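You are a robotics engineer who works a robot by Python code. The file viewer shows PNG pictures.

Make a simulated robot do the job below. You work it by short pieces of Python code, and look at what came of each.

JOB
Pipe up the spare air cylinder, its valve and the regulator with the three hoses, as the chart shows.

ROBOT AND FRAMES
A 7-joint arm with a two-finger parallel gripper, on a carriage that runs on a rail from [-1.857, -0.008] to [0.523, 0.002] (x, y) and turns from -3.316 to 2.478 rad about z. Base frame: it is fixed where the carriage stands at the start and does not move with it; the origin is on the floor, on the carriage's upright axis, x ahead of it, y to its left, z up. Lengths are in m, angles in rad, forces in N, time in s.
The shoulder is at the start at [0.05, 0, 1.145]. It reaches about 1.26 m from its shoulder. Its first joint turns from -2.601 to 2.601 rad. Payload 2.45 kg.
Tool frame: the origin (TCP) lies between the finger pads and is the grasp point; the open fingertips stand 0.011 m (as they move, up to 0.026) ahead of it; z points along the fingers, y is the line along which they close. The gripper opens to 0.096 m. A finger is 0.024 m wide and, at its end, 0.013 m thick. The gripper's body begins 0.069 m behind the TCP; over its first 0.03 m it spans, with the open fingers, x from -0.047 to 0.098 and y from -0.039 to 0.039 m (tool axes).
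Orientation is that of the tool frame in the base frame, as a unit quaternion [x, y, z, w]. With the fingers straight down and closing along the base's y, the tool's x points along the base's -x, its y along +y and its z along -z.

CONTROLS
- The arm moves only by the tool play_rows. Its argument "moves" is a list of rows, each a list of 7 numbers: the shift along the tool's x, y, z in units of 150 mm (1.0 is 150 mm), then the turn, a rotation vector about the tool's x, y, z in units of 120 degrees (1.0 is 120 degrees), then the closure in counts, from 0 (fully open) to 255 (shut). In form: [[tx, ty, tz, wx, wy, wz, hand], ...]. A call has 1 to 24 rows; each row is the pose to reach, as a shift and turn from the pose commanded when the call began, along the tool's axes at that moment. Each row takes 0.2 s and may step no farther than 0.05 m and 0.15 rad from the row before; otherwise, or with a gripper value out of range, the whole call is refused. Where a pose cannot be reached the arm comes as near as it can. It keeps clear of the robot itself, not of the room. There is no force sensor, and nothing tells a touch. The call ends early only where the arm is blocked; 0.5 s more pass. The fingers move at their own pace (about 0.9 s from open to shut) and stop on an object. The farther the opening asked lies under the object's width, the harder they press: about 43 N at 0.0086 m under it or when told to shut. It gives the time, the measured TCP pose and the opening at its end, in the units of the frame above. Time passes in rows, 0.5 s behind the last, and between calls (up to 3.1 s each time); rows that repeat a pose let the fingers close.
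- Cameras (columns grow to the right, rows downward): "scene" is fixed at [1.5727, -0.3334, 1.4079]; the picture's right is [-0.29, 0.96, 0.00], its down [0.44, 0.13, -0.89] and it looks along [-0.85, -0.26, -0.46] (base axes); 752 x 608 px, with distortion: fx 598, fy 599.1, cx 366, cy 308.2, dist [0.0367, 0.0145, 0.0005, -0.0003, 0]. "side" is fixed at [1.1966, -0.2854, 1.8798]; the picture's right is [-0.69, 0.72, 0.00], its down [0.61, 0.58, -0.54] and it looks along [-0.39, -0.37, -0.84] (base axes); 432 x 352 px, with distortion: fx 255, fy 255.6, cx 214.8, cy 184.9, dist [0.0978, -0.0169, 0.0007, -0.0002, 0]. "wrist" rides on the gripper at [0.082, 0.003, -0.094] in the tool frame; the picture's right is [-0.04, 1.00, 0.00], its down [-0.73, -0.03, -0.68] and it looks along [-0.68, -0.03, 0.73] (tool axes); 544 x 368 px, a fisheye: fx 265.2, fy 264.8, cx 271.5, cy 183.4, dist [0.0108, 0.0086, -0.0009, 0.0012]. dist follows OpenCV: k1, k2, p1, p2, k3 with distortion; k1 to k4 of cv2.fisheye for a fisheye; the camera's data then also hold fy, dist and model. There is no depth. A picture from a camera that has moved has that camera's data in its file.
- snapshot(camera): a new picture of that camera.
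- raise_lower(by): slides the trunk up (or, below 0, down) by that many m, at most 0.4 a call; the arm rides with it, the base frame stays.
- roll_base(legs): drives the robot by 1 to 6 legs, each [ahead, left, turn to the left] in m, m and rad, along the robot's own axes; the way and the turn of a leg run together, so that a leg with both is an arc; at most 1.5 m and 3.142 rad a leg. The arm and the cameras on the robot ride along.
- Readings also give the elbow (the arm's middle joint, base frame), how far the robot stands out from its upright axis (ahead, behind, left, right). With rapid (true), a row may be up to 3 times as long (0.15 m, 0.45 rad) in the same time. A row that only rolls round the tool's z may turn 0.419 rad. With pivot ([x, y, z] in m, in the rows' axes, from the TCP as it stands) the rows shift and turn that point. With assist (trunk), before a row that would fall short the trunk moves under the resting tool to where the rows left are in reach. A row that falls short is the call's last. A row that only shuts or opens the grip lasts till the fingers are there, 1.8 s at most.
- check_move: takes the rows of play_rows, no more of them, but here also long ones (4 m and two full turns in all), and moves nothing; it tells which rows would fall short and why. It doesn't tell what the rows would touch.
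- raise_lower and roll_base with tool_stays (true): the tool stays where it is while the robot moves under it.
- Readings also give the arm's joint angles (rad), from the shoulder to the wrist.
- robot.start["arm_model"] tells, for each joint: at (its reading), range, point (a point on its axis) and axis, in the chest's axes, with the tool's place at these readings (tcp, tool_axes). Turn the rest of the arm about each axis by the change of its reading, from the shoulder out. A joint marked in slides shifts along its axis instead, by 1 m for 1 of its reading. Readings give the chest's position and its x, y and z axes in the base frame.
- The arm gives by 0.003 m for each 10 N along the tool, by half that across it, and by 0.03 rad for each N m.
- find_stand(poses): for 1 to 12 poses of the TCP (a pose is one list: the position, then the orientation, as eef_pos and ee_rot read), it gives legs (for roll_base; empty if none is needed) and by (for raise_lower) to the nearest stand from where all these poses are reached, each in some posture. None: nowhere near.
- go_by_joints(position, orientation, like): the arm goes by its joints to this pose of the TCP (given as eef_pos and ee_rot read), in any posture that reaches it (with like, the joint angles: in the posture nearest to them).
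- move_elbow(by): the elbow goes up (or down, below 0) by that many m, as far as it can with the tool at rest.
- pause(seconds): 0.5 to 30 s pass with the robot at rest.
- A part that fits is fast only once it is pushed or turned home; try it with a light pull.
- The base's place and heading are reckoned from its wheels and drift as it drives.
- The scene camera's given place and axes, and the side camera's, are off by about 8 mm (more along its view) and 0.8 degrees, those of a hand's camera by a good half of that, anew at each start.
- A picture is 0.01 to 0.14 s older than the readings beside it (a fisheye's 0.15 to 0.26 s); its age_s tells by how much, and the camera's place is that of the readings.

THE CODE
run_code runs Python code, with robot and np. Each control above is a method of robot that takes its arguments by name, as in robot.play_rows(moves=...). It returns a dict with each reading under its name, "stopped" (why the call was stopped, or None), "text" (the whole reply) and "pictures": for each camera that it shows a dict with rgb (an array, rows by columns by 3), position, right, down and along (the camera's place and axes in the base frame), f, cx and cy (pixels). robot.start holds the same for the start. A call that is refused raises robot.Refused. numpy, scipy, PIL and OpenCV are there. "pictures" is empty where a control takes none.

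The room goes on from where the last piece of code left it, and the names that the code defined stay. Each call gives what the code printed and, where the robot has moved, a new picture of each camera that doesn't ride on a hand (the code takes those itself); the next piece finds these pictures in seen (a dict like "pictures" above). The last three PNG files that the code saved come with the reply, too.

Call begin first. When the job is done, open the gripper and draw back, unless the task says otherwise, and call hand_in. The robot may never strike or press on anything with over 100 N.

Request:
begin()

```text
The code runs in /workdir/runs/start0.
t: 0.0
eef_pos: [0.1116, -0.9069, 1.1895]
ee_rot: [0.0, 1.0, 0.0, 0.001]
grip_width: 0.0962
joint angles: [1.503, 1.85, 0.243, 0.243, 0.0, -1.85, -1.503]
elbow: [0.1067, -0.8112, 1.3788]
trunk travel left (down, up): [-0.65, 0.06]
robot x, y, heading: [0.0031, 0.0028, 0.003]
stands out: [0.733, 2.068, 0.29, 0.976]
chest position: [0.0, -0.0002, 1.1451]
chest axes: [[1.0, 0.0, 0.0], [0.0, 1.0, 0.0], [0.0, 0.0, 1.0]]
at 0 s; pictures: scene, side
```

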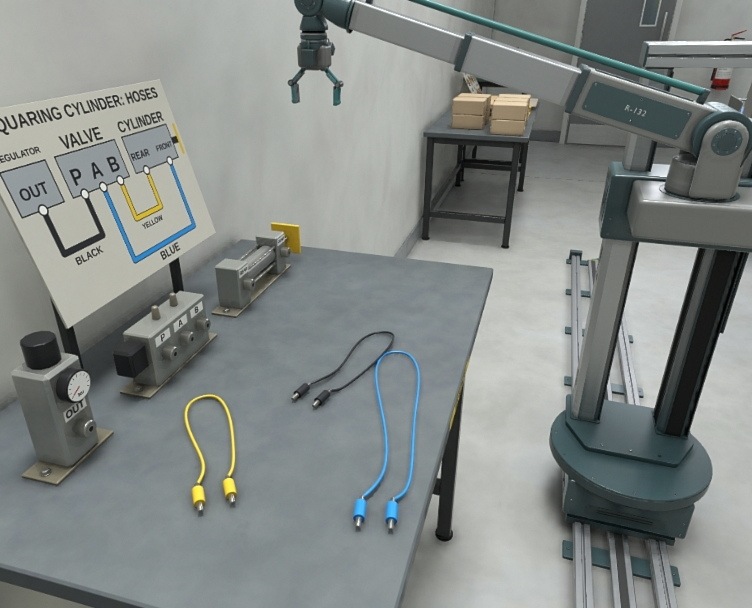

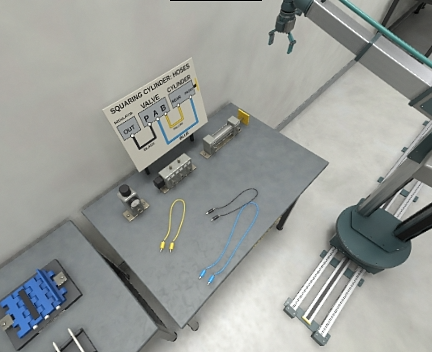

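```python
import cv2, json
from PIL import Image
s=robot.start
for k,v in s.items():
    if k!='pictures': print(k, v)
for c,p in s['pictures'].items():
    print(c,{k:(v if k!='rgb' else v.shape) for k,v in p.items()})
im=s['pictures']['scene']['rgb']
Image.fromarray(im[60:560,0:440]).resize((1320,1500),Image.LANCZOS).save('a.png')
r=robot.snapshot(camera='wrist')
p=r['pictures']['wrist']
print({k:(v if k!='rgb' else v.shape) for k,v in p.items()})
Image.fromarray(p['rgb']).resize((1088,736),Image.LANCZOS).save('b.png')
```

```text
stopped None
text t: 0.0
eef_pos: [0.1116, -0.9069, 1.1895]
ee_rot: [0.0, 1.0, 0.0, 0.001]
grip_width: 0.0962
joint angles: [1.503, 1.85, 0.243, 0.243, 0.0, -1.85, -1.503]
elbow: [0.1067, -0.8112, 1.3788]
trunk travel left (down, up): [-0.65, 0.06]
robot x, y, heading: [0.0031, 0.0028, 0.003]
stands out: [0.733, 2.068, 0.29, 0.976]
chest position: [0.0, -0.0002, 1.1451]
chest axes: [[1.0, 0.0, 0.0], [0.0, 1.0, 0.0], [0.0, 0.0, 1.0]]
t 0.0
eef_pos [0.1116, -0.9069, 1.1895]
ee_rot [0.0, 1.0, 0.0, 0.001]
grip_width 0.0962
joint angles [1.503, 1.85, 0.243, 0.243, 0.0, -1.85, -1.503]
elbow [0.1067, -0.8112, 1.3788]
trunk travel left (down, up) [-0.65, 0.06]
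robot x, y, heading [0.0031, 0.0028, 0.003]
stands out [0.733, 2.068, 0.29, 0.976]
chest position [0.0, -0.0002, 1.1451]
chest axes [[1.0, 0.0, 0.0], [0.0, 1.0, 0.0], [0.0, 0.0, 1.0]]
arm_model {'at': [1.50343, 1.85075, 0.24278, 0.2426, 0.0, -1.85075, -1.50343], 'range': [[-2.56563, 2.56563], [0.66323, 2.40855], [0.0, 0.29671], [0.0, 0.29671], [-2.86234, 2.86234], [-2.00713, 2.00713], [-3.00197, 3.00197]], 'point': [[0.05, 0.0, -0.13], [0.05, 0.0, 0.0], [0.0877, -0.5587, 0.161], [0.1047, -0.8106, 0.2336], [0.1047, -0.8106, 0.2336], [0.1111, -0.9065, 0.2613], [0.1111, -0.9065, 0.1963]], 'axis': [[0.0, 0.0, -1.0], [-0.9977, -0.0673, 0.0], [0.0647, -0.9589, 0.2764], [0.0647, -0.9589, 0.2764], [0.0647, -0.9589, 0.2764], [-0.9977, -0.0673, 0.0001], [-0.0001, 0.0, -1.0]], 'slides': [False, False, True, True, False, False, False], 'tcp': [0.1111, -0.9065, 0.0447], 'tool_axes': [[-1.0, 0.0001, 0.0001], [0.0001, 1.0, 0.0], [-0.0001, 0.0, -1.0]]}
scene {'position': array([ 1.5727, -0.3334,  1.4079]), 'right': array([-0.2878,  0.9577,  0.    ]), 'down': array([ 0.437 ,  0.1313, -0.8898]), 'along': array([-0.8522, -0.2561, -0.4563]), 'f': 598.0, 'cx': 366.0, 'cy': 308.2, 'fy': 599.1, 'dist': array([ 0.0367,  0.0145,  0.0005, -0.0003,  0.    ]), 'model': 'radial', 'age_s': 0.106, 'rgb': (608, 752, 3)}
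wrist {'position': array([ 0.0282, -0.9039,  1.2819]), 'right': array([ 0.0399,  0.9992, -0.0016]), 'down': array([ 0.7341, -0.0282,  0.6785]), 'along': array([ 0.6779, -0.0283, -0.7346]), 'f': 265.2, 'cx': 271.5, 'cy': 183.4, 'fy': 264.8, 'dist': array([ 0.0108,  0.0086, -0.0009,  0.0012]), 'model': 'fisheye', 'age_s': 0.17, 'rgb': (368, 544, 3)}
side {'position': array([ 1.1966, -0.2854,  1.8798]), 'right': array([-0.6915,  0.7223,  0.    ]), 'down': array([ 0.6099,  0.5839, -0.5358]), 'along': array([-0.387 , -0.3706, -0.8443]), 'f': 255.0, 'cx': 214.8, 'cy': 184.9, 'fy': 255.6, 'dist': array([ 0.0978, -0.0169,  0.0007, -0.0002,  0.    ]), 'model': 'radial', 'age_s': 0.119, 'rgb': (352, 432, 3)}
{'position': array([ 0.0282, -0.9039,  1.2819]), 'right': array([ 0.0399,  0.9992, -0.0016]), 'down': array([ 0.7341, -0.0282,  0.6785]), 'along': array([ 0.6779, -0.0283, -0.7346]), 'f': 265.2, 'cx': 271.5, 'cy': 183.4, 'fy': 264.8, 'dist': array([ 0.0108,  0.0086, -0.0009,  0.0012]), 'model': 'fisheye', 'age_s': 0.17, 'rgb': (368, 544, 3)}
at 0 s; pictures: a.png, b.png
```

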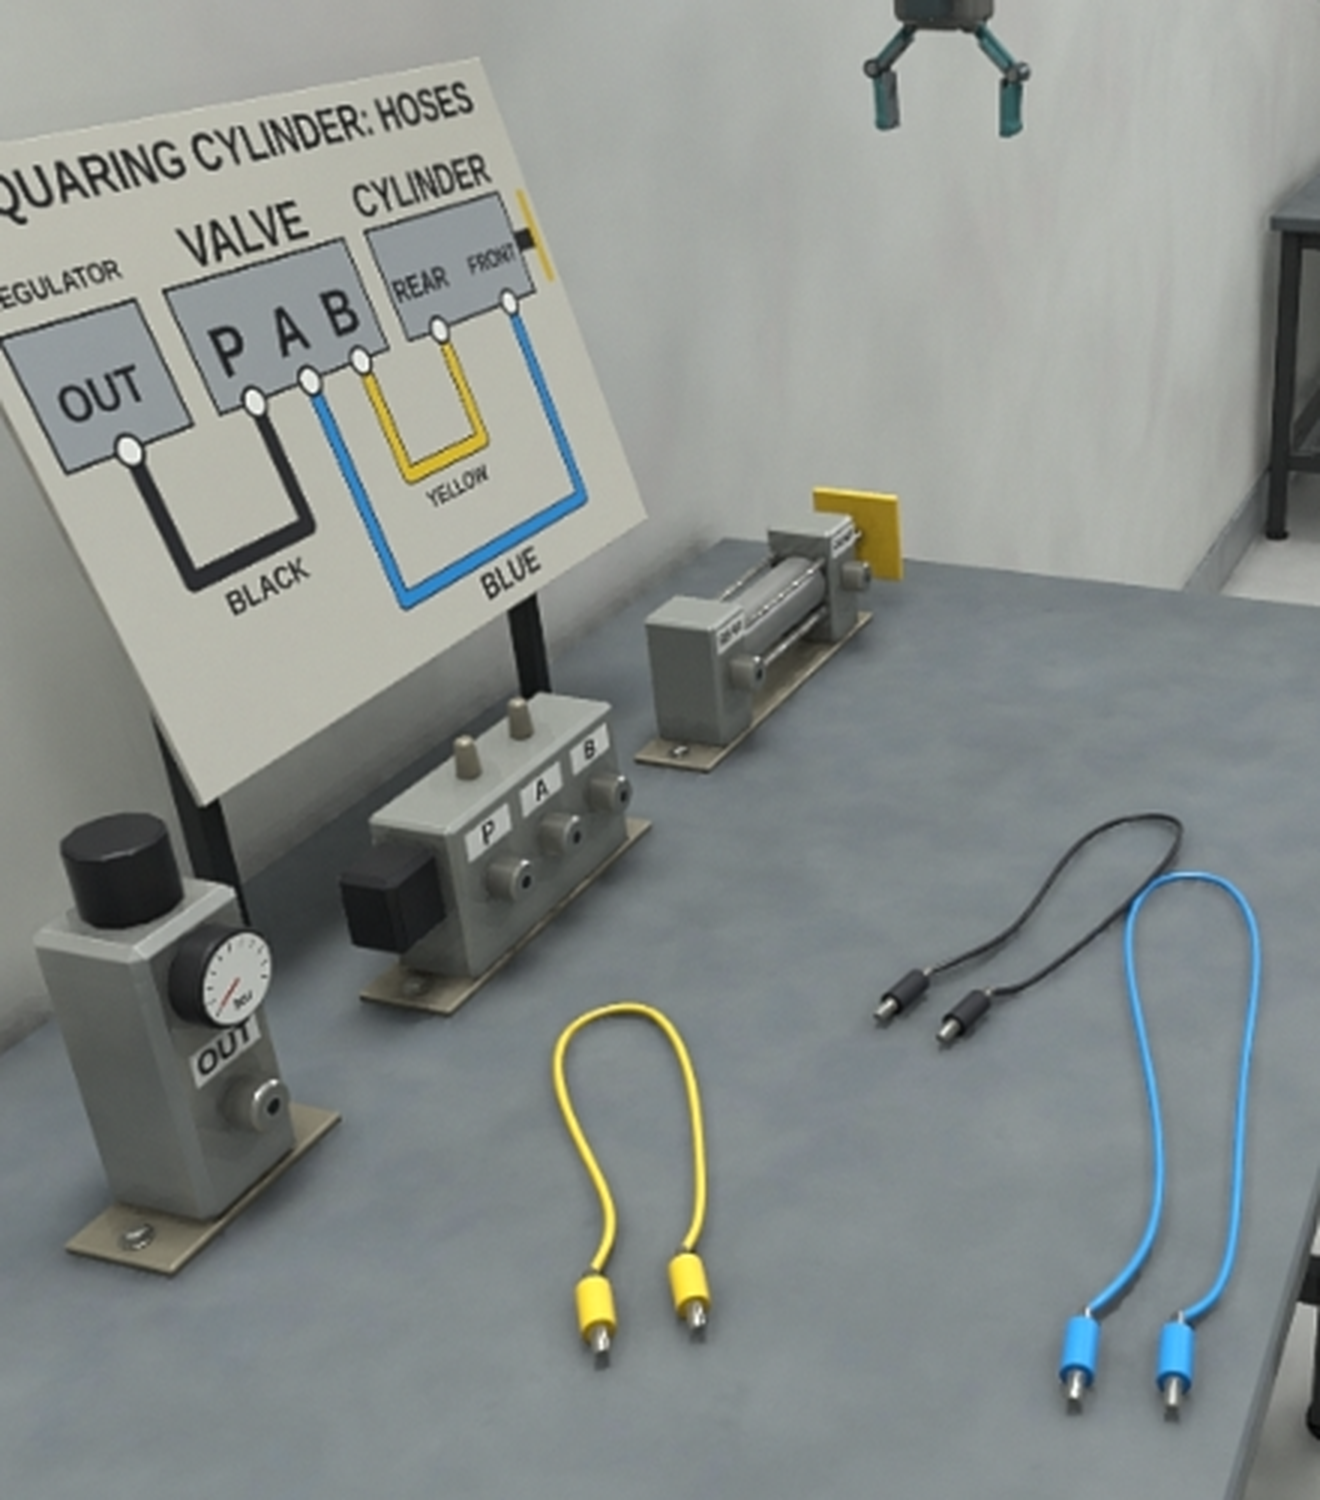

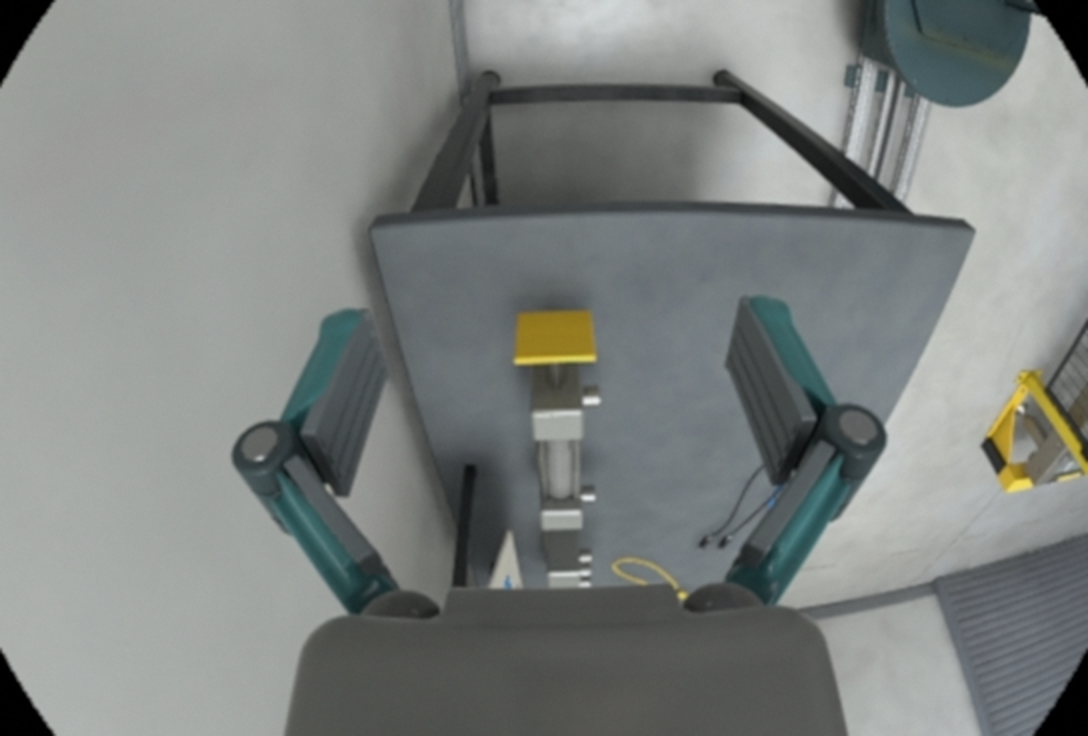

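```python
from scipy.spatial.transform import Rotation as Rot
from scipy.optimize import least_squares
np.set_printoptions(precision=4,suppress=True,linewidth=150)
def Kof(p): return np.array([[p['f'],0,p['cx']],[0,p['fy'],p['cy']],[0,0,1.]])
def Rof(p): 
    M=np.array([p['right'],p['down'],p['along']]).T
    U,_,Vt=np.linalg.svd(M); return U@Vt
def camray(p,uv):
    uv=np.array(uv,float).reshape(-1,1,2)
    if p['model']=='fisheye':
        x=(uv[:,0,0]-p['cx'])/p['f']; y=(uv[:,0,1]-p['cy'])/p['fy']
        td=np.hypot(x,y); k=p['dist']; t=td.copy()
        for _ in range(20): t=td/(1+k[0]*t**2+k[1]*t**4+k[2]*t**6+k[3]*t**8)
        s=np.sin(t)/np.maximum(td,1e-12)
        d=np.stack([x*s,y*s,np.cos(t)],1)
    else:
        n=cv2.undistortPoints(uv,Kof(p),np.array(p['dist'],float)).reshape(-1,2)
        d=np.c_[n,np.ones(len(n))]; d/=np.linalg.norm(d,axis=1)[:,None]
    return d
def ray(p,uv): 
    d=camray(p,uv)@Rof(p).T
    return d[0] if np.ndim(uv)==1 else d
def projc(p,Xc):
    Xc=np.atleast_2d(Xc)
    if p['model']=='fisheye':
        r=np.hypot(Xc[:,0],Xc[:,1]); t=np.arctan2(r,Xc[:,2]); k=p['dist']
        td=t*(1+k[0]*t**2+k[1]*t**4+k[2]*t**6+k[3]*t**8); s=td/np.maximum(r,1e-12)
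        return np.stack([p['f']*Xc[:,0]*s+p['cx'],p['fy']*Xc[:,1]*s+p['cy']],1)
    return cv2.projectPoints(Xc.reshape(-1,1,3).astype(float),np.zeros(3),np.zeros(3),Kof(p),np.array(p['dist'],float))[0].reshape(-1,2)
def proj(p,X):
    X=np.array(X,float); uv=projc(p,(np.atleast_2d(X)-p['position'])@Rof(p))
    return uv[0] if X.ndim==1 else uv
def tri(obs):
    A=np.zeros((3,3));b=np.zeros(3)
    for p,uv in obs:
        d=ray(p,uv);M=np.eye(3)-np.outer(d,d);A+=M;b+=M@p['position']
    X=np.linalg.solve(A,b)
    return X,[np.round(proj(p,X)-uv,1) for p,uv in obs]
def onz(p,uv,z):
    d=ray(p,uv); return p['position']+d*(z-p['position'][2])/d[2]
S0=s['pictures']['scene'];D0=s['pictures']['side'];W0=p
pts={'corner_far_R':((493,268),(329,162),(973/2,229/2)),
'y1':((199,495),(163,245),None),'y2':((230,489),(172,245),None),
'k1':((300,391),(210,212),(704/2,541/2)),'k2':((321,398),(216,217),(724/2,541/2)),
'b1':((359,509),(203,274),None),'b2':((391,511),(211,280),None),
'front':((288,251),(236,136),(598/2,396/2)),'rear':((252,284),(214,153),(594/2,494/2)),
'out':((91,428),(142,207),None),'P':((175,353),(173,183),None)}
for k,(a,b,c) in pts.items():
    o=[(S0,a),(D0,b)]+([(W0,c)] if c else [])
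    print(k,*tri(o))
Image.fromarray(D0['rgb'][40:320,80:360]).resize((1120,1120),Image.LANCZOS).save('a.png')
```

```text
corner_far_R [ 0.2373 -0.4234  0.8455] [array([-1.,  0.]), array([-1.2,  0.6]), array([ 3.1, -0.6])]
y1 [ 1.0854 -0.6952  0.8486] [array([4.2, 0.9]), array([-1.1, -0.6])]
y2 [ 1.0584 -0.6691  0.841 ] [array([2.7, 0.6]), array([-0.7, -0.4])]
k1 [ 0.8455 -0.6572  0.854 ] [array([2.8, 0.4]), array([-1. , -0.5]), array([ 0.1, -0.1])]
k2 [ 0.8479 -0.6202  0.8541] [array([ 3.1, -1.9]), array([-1.3,  0.1]), array([-0. , -0.6])]
b1 [ 1.0515 -0.4936  0.8494] [array([4.2, 1.1]), array([-1.1, -0.9])]
b2 [ 1.0458 -0.455   0.852 ] [array([3.8, 1. ]), array([-1. , -0.9])]
front [ 0.4358 -0.8572  0.8966] [array([-0.2,  7.5]), array([ 0.5, -3.2]), array([2.5, 2.6])]
rear [ 0.6092 -0.8569  0.9014] [array([0.9, 4.5]), array([-0.5, -2. ]), array([1.8, 0.7])]
out [ 1.0428 -0.8813  0.8803] [array([4.9, 0.9]), array([-1.4, -0.6])]
P [ 0.8747 -0.8587  0.9068] [array([1.5, 0.4]), array([-0.5, -0.2])]
at 0 s; pictures: a.png
```

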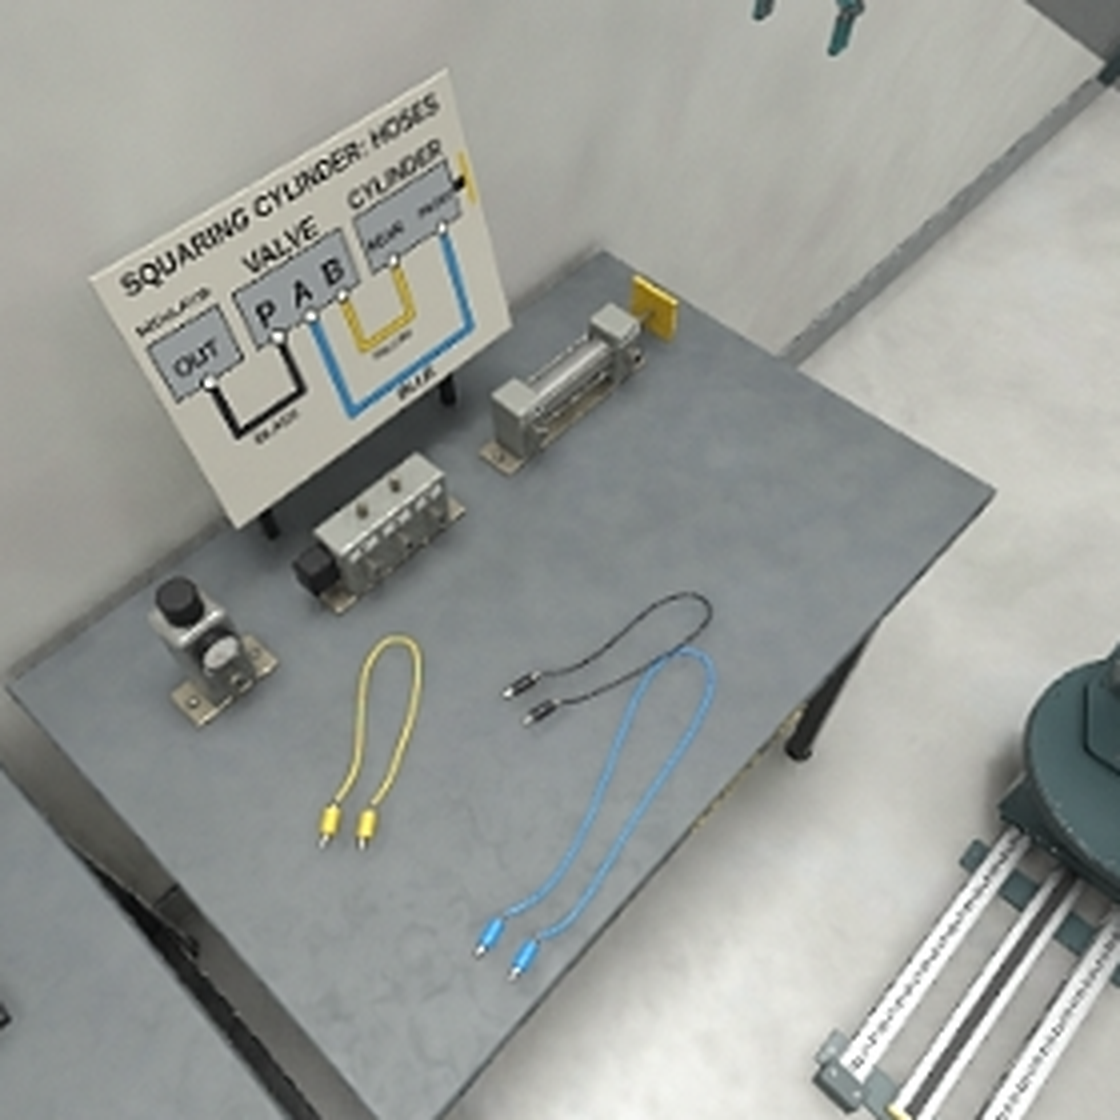

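```python
def sd(u,v): return (80+u/4-0.375,40+v/4-0.375)
def sc(u,v): return (u/3-1/3,60+v/3-1/3)
for k,a,b in [('chart TR',sc(480,58),sd(445,70)),('chart BR',sc(648,518),sd(512,328)),('chart BL',sc(203,806),sd(236,528)),('knob',sc(115,840),sd(178,595)),('gauge',sc(236,978),sd(220,653))]:
    print(k,*tri([(S0,a),(D0,b)]))
ST={'last':s,'grip':0}
def upd(r):
    ST['last']=r; return r
def pose(r=None):
    r=r or ST['last']; return np.array(r['eef_pos'],float),Rot.from_quat(r['ee_rot'])
def mkrows(P0,R0,way,step=0.03,astep=0.12):
    rows=[];Pa,Ra=P0,R0
    for (P,R,g) in way:
        P=np.array(P,float)
        rv=(Ra.inv()*R).as_rotvec()
        n=max(1,int(np.ceil(max(np.linalg.norm(P-Pa)/step,np.linalg.norm(rv)/astep))))
        for i in range(1,n+1):
            Pi=Pa+(P-Pa)*i/n; Ri=Ra*Rot.from_rotvec(rv*i/n)
            rows.append((Pi,Ri,g))
        Pa,Ra=P,R
    return rows
def rel(P0,R0,rows):
    return [list(map(float,np.r_[R0.inv().apply(P-P0)/0.15,(R0.inv()*R).as_rotvec()/np.radians(120),g])) for P,R,g in rows]
CMD={'P':pose()[0],'R':pose()[1]}
def sync():
    CMD['P'],CMD['R']=pose()
def go(P=None,R=None,g=None,step=0.03,astep=0.12,way=None,verbose=True):
    if g is not None: ST['grip']=g
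    if way is None: way=[(CMD['P'] if P is None else P,CMD['R'] if R is None else R,ST['grip'])]
    rows=mkrows(CMD['P'],CMD['R'],way,step,astep)
    while rows:
        ch,rows=rows[:24],rows[24:]
        r=upd(robot.play_rows(moves=rel(CMD['P'],CMD['R'],ch)))
        CMD['P'],CMD['R']=ch[-1][0],ch[-1][1]; ST['grip']=ch[-1][2]
        if r['stopped']:
            print('STOPPED',r['stopped'],r['text']); sync(); break
    p_,R_=pose()
    if verbose: print('t',r['t'],'pos',p_,'err mm',(p_-CMD['P'])*1000,'rot err deg',np.degrees((R_*CMD['R'].inv()).as_rotvec()),'w',r['grip_width'])
    return r
def chk(way,step=0.1,astep=0.4):
    rows=mkrows(CMD['P'],CMD['R'],way,step,astep)
    return robot.check_move(moves=rel(CMD['P'],CMD['R'],rows[:24]))['text']
def Rtool(yaw,tilt=0):
    # yaw: horizontal heading (deg) of tool -x (the way the camera looks); tilt: fingers lean toward that heading (deg)
    h=np.array([np.cos(np.radians(yaw)),np.sin(np.radians(yaw)),0]);t=np.radians(tilt)
    z=h*np.sin(t)+np.array([0,0,-np.cos(t)]); x=-h*np.cos(t)+np.array([0,0,-np.sin(t)])
    return Rot.from_matrix(np.array([x,np.cross(z,x),z]).T)
print(Rtool(0).as_quat())
print(chk([([0.2,-0.6,1.15],Rtool(-90),0)]))
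```

```text
chart TR [ 0.5509 -1.0361  1.2752] [array([0.3, 0.1]), array([-0.1, -0.1])]
chart BR [ 0.5462 -0.9604  0.9846] [array([1.4, 0.4]), array([-0.5, -0.3])]
chart BL [ 0.9628 -0.9651  0.9815] [array([2.6, 0.6]), array([-0.8, -0.3])]
knob [ 1.0627 -0.9082  1.0272] [array([4.6, 1. ]), array([-1.3, -0.5])]
gauge [ 1.0647 -0.8636  0.9685] [array([3.8, 0.8]), array([-1.1, -0.4])]
[0. 1. 0. 0.]
every row is in reach
at 0 s; pictures: scene, side
```

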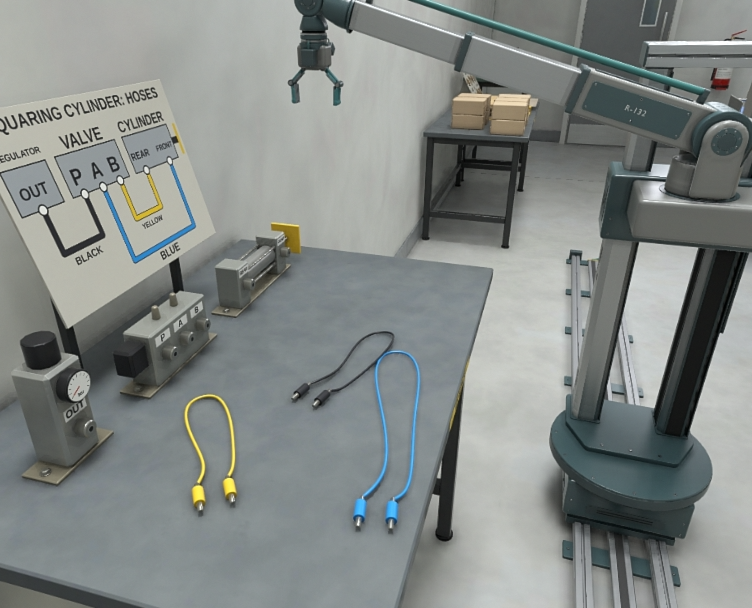

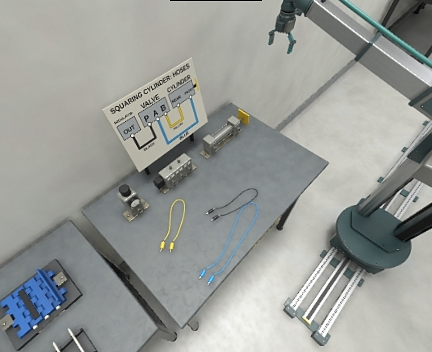

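```python
go([0.15,-0.6,1.15],Rtool(-90),0)
r=upd(robot.roll_base(legs=[[0.48,0,0]]));print(r['text']);sync()
def snap(cam='wrist'):
    r=robot.snapshot(camera=cam);p=r['pictures'][cam]
    p=dict(p); 
    if 'eef_pos' in r: p['P']=np.array(r['eef_pos']);p['Rq']=np.array(r['ee_rot']);p['w']=r['grip_width']
    else: p['P'],R_=pose();p['Rq']=R_.as_quat();p['w']=ST['last']['grip_width']
    return p
def show(p,name='a.png',k=2,box=None):
    im=p['rgb']
    if box: im=im[box[1]:box[3],box[0]:box[2]]
    Image.fromarray(im).resize((im.shape[1]*k,im.shape[0]*k),Image.LANCZOS).save(name)
w=snap();show(w);print({k:v for k,v in w.items() if k!='rgb'})
```

```text
t 3.4 pos [ 0.1483 -0.5992  1.1494] err mm [-1.7  0.8 -0.6] rot err deg [-0.    -0.    -0.081] w 0.0962
t: 6.6
eef_pos: [0.6185, -0.5979, 1.1484]
ee_rot: [0.709, 0.705, 0.0, 0.001]
grip_width: 0.0962
joint angles: [1.407, 1.92, 0.093, 0.093, 0.002, -1.918, 0.164]
elbow: [0.6031, -0.5064, 1.3331]
trunk travel left (down, up): [-0.65, 0.06]
robot x, y, heading: [0.4731, -0.0005, -0.006]
stands out: [0.261, 2.541, 0.29, 0.646]
chest position: [0.4734, 0.002, 1.1451]
chest axes: [[1.0, -0.0054, 0.0001], [0.0054, 1.0, 0.0002], [-0.0001, -0.0002, 1.0]]
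{'position': array([ 0.6224, -0.5156,  1.2419]), 'right': array([ 0.999 , -0.045 ,  0.0035]), 'down': array([-0.0353, -0.7327,  0.6796]), 'along': array([-0.028 , -0.679 , -0.7335]), 'f': 265.2, 'cx': 271.5, 'cy': 183.4, 'fy': 264.8, 'dist': array([ 0.0108,  0.0086, -0.0009,  0.0012]), 'model': 'fisheye', 'age_s': 0.17, 'P': array([ 0.6185, -0.5979,  1.1484]), 'Rq': array([0.7091, 0.7051, 0.    , 0.001 ]), 'w': 0.0962}
at 7 s; pictures: scene, side, a.png
```

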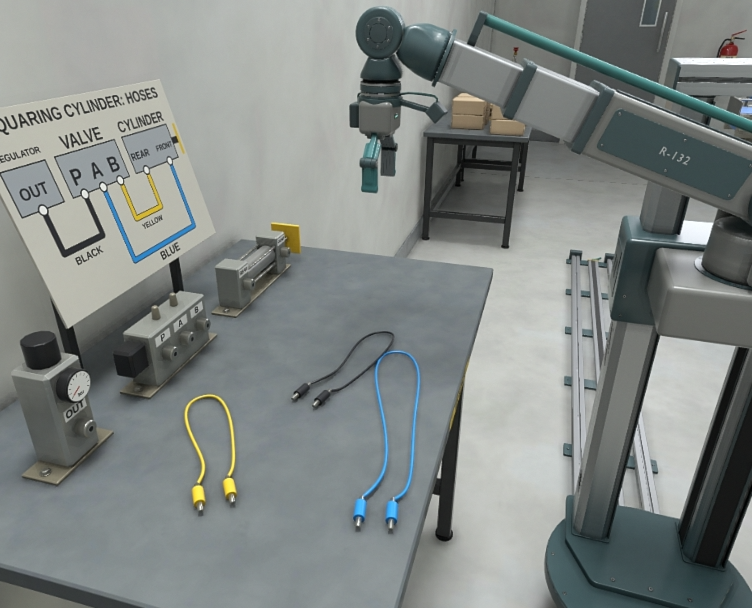

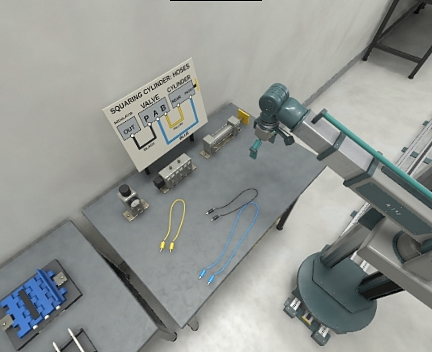

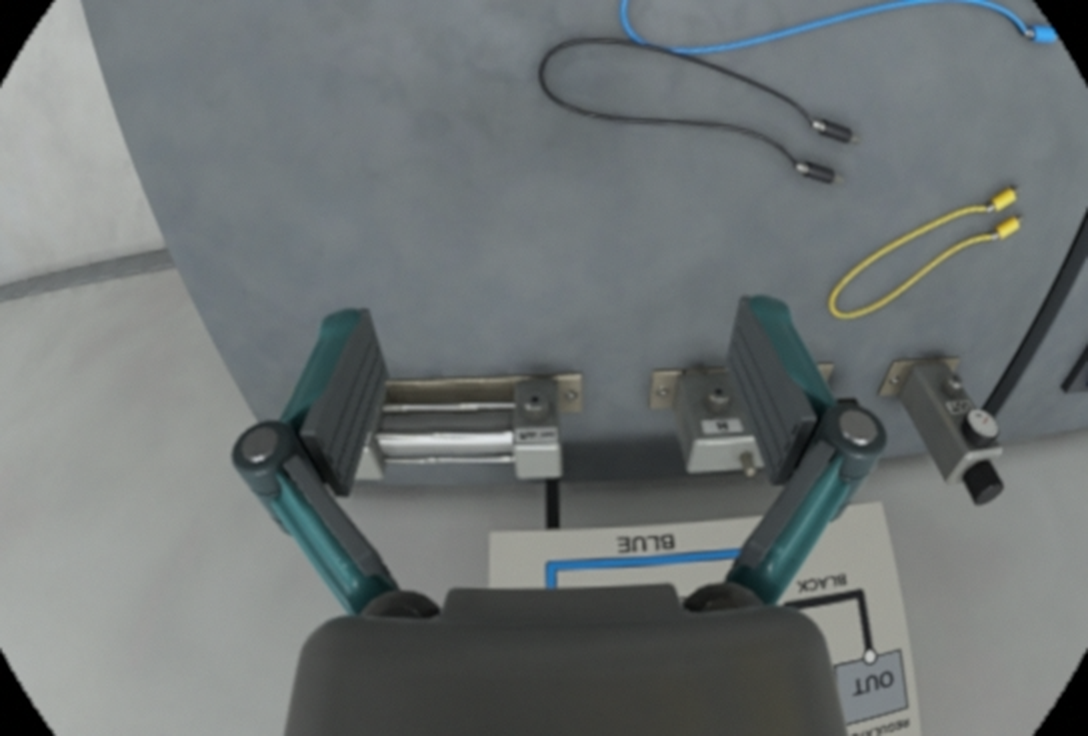

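```python
V={}
V['h0']=w
def look(name,P,R,**k):
    go(P,R,**k); robot.pause(seconds=0.5) if False else None
    V[name]=snap(); return V[name]
look('cyl_a',[0.52,-0.76,0.96],Rtool(-90,20))
look('val_a',[0.82,-0.78,0.96],Rtool(-90,20))
look('reg_a',[1.04,-0.78,0.96],Rtool(-90,20))
for n,f in [('cyl_a','a.png'),('val_a','b.png'),('reg_a','c.png')]: show(V[n],f)
```

```text
t 8.9 pos [ 0.5228 -0.7591  0.9593] err mm [ 2.8  0.9 -0.7] rot err deg [-0.03   -0.0141 -0.0798] w 0.0962
t 11.6 pos [ 0.8204 -0.7794  0.9626] err mm [0.4 0.6 2.6] rot err deg [-0.03   0.305 -0.136] w 0.0962
t 13.7 pos [ 1.0416 -0.7823  0.9647] err mm [ 1.6 -2.3  4.7] rot err deg [-0.03   0.305 -0.136] w 0.0962
at 14 s; pictures: scene, side, a.png, b.png, c.png
```

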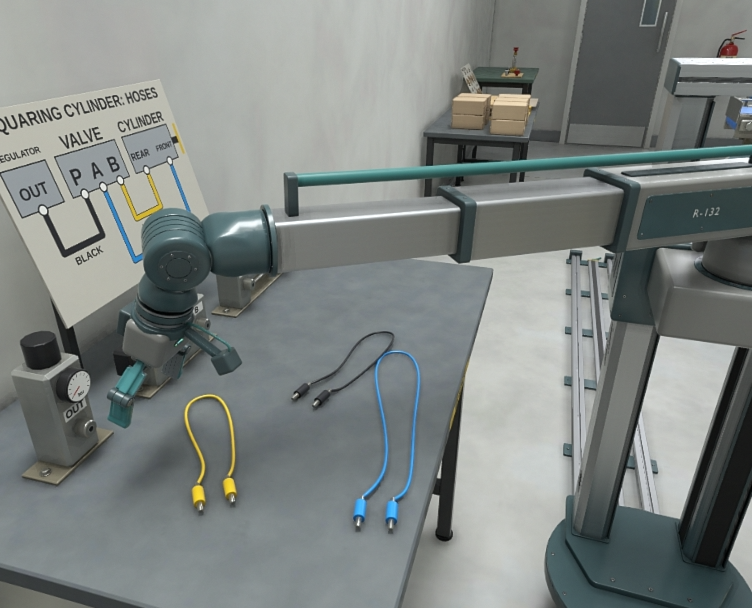

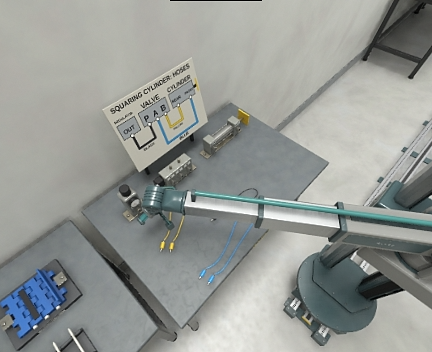

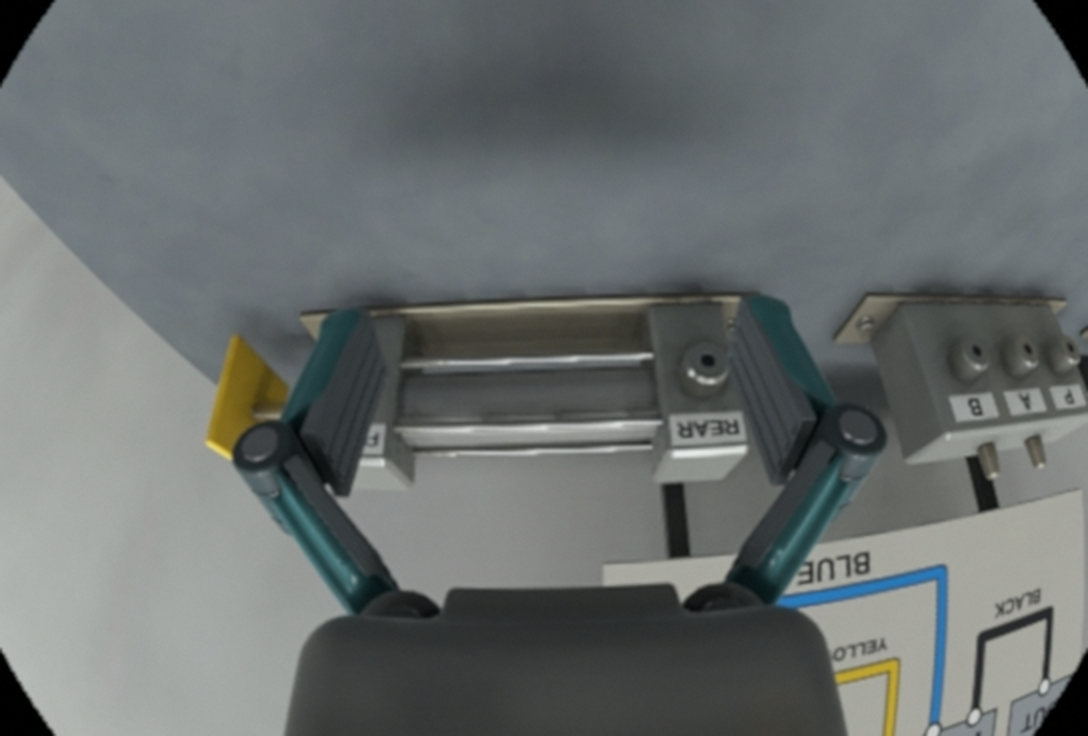

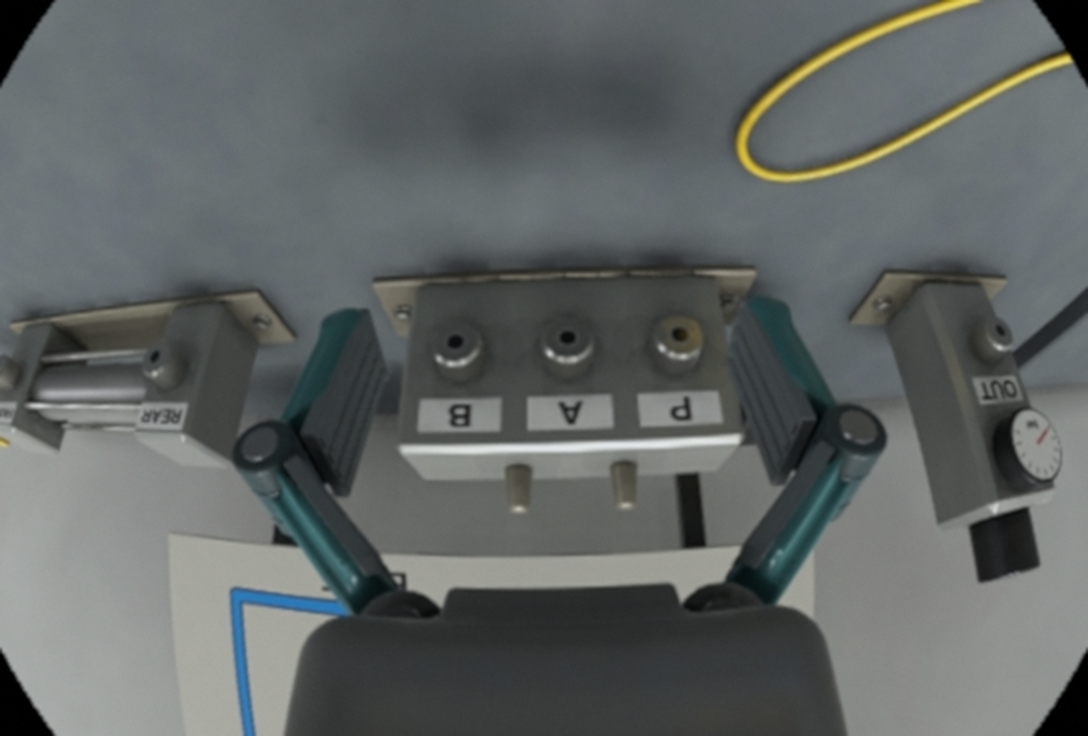

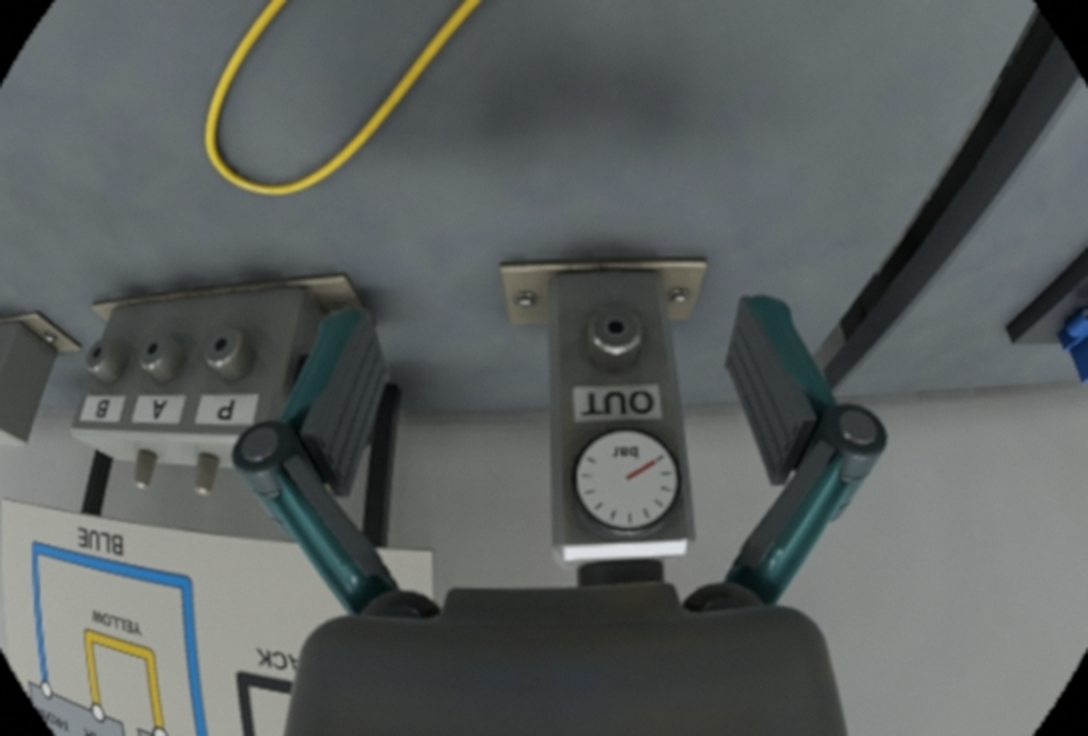

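```python
def look(name,P,R,**k):
    sync(); go(P,R,**k); V[name]=snap(); return V[name]
look('reg_b',[1.05,-0.80,0.91],Rtool(-90,25))
look('reg_c',[1.00,-0.78,0.93],Rtool(-60,15))
look('reg_d',[1.08,-0.76,0.95],Rtool(-120,15))
look('val_b',[0.88,-0.79,0.93],Rtool(-120,15))
look('val_c',[0.825,-0.81,0.91],Rtool(-90,25))
look('val_d',[0.77,-0.79,0.93],Rtool(-60,15))
look('val_e',[0.82,-0.80,1.02],Rtool(-90,-10))
look('rear_b',[0.65,-0.79,0.93],Rtool(-120,15))
look('rear_c',[0.605,-0.81,0.91],Rtool(-90,25))
look('rear_d',[0.57,-0.79,0.93],Rtool(-60,15))
look('front_b',[0.48,-0.79,0.93],Rtool(-120,15))
look('front_c',[0.435,-0.81,0.91],Rtool(-90,25))
look('front_d',[0.40,-0.79,0.93],Rtool(-60,15))
look('front_e',[0.45,-0.80,1.02],Rtool(-90,-10))
def mosaic(names,f,cols=3):
    ims=[V[n]['rgb'] for n in names]
    while len(ims)%cols: ims.append(np.zeros_like(ims[0]))
    Image.fromarray(np.vstack([np.hstack(ims[i:i+cols]) for i in range(0,len(ims),cols)])).save(f)
names=list(V)[4:]
mosaic(names[:7],'a.png');mosaic(names[7:],'b.png')
```

```text
t 14.7 pos [ 1.0476 -0.7971  0.9064] err mm [-2.4  2.9 -3.6] rot err deg [ 0.0918 -0.3429  0.325 ] w 0.0962
t 16.2 pos [ 1.0027 -0.7793  0.9293] err mm [ 2.7  0.7 -0.7] rot err deg [-0.1983  0.2401 -0.2039] w 0.0962
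t 18.6 pos [ 1.0799 -0.7612  0.9509] err mm [-0.1 -1.2  0.9] rot err deg [-0.0713 -0.0356  0.0722] w 0.0962
t 20.4 pos [ 0.8806 -0.7863  0.9291] err mm [ 0.6  3.7 -0.9] rot err deg [ 0.1121 -0.3234  0.193 ] w 0.0962
t 21.9 pos [ 0.8243 -0.8123  0.9123] err mm [-0.7 -2.3  2.3] rot err deg [ 0.0918 -0.0966 -0.0616] w 0.0962
t 23.5 pos [ 0.7711 -0.7892  0.9281] err mm [ 1.1  0.8 -1.9] rot err deg [-0.0616  0.3097  0.0551] w 0.0962
t 25.3 pos [ 0.819  -0.8029  1.0199] err mm [-1.  -2.9 -0.1] rot err deg [ 0.1467 -0.2281 -0.1827] w 0.0962
t 27.3 pos [ 0.6505 -0.7886  0.9326] err mm [0.5 1.4 2.6] rot err deg [-0.0352  0.0991 -0.1035] w 0.0962
t 28.9 pos [ 0.6037 -0.8104  0.9078] err mm [-1.3 -0.4 -2.2] rot err deg [-0.0664  0.0966  0.0615] w 0.0962
t 30.4 pos [ 0.5701 -0.7896  0.9294] err mm [ 0.1  0.4 -0.6] rot err deg [-0.0713  0.0356 -0.0722] w 0.0962
t 32.6 pos [ 0.4792 -0.79    0.9323] err mm [-0.8  0.   2.3] rot err deg [ 0.3474 -0.3362 -0.0791] w 0.0962
t 34.2 pos [ 0.4348 -0.8107  0.9085] err mm [-0.2 -0.7 -1.5] rot err deg [-0.3212  0.1933  0.1231] w 0.0962
t 35.8 pos [ 0.4011 -0.7887  0.9288] err mm [ 1.1  1.3 -1.2] rot err deg [-0.0482 -0.0917  0.2019] w 0.0962
t 37.6 pos [ 0.4506 -0.7972  1.0235] err mm [0.6 2.8 3.5] rot err deg [ 0.3009  0.4246 -0.2068] w 0.0962
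at 38 s; pictures: scene, side, a.png, b.png
```

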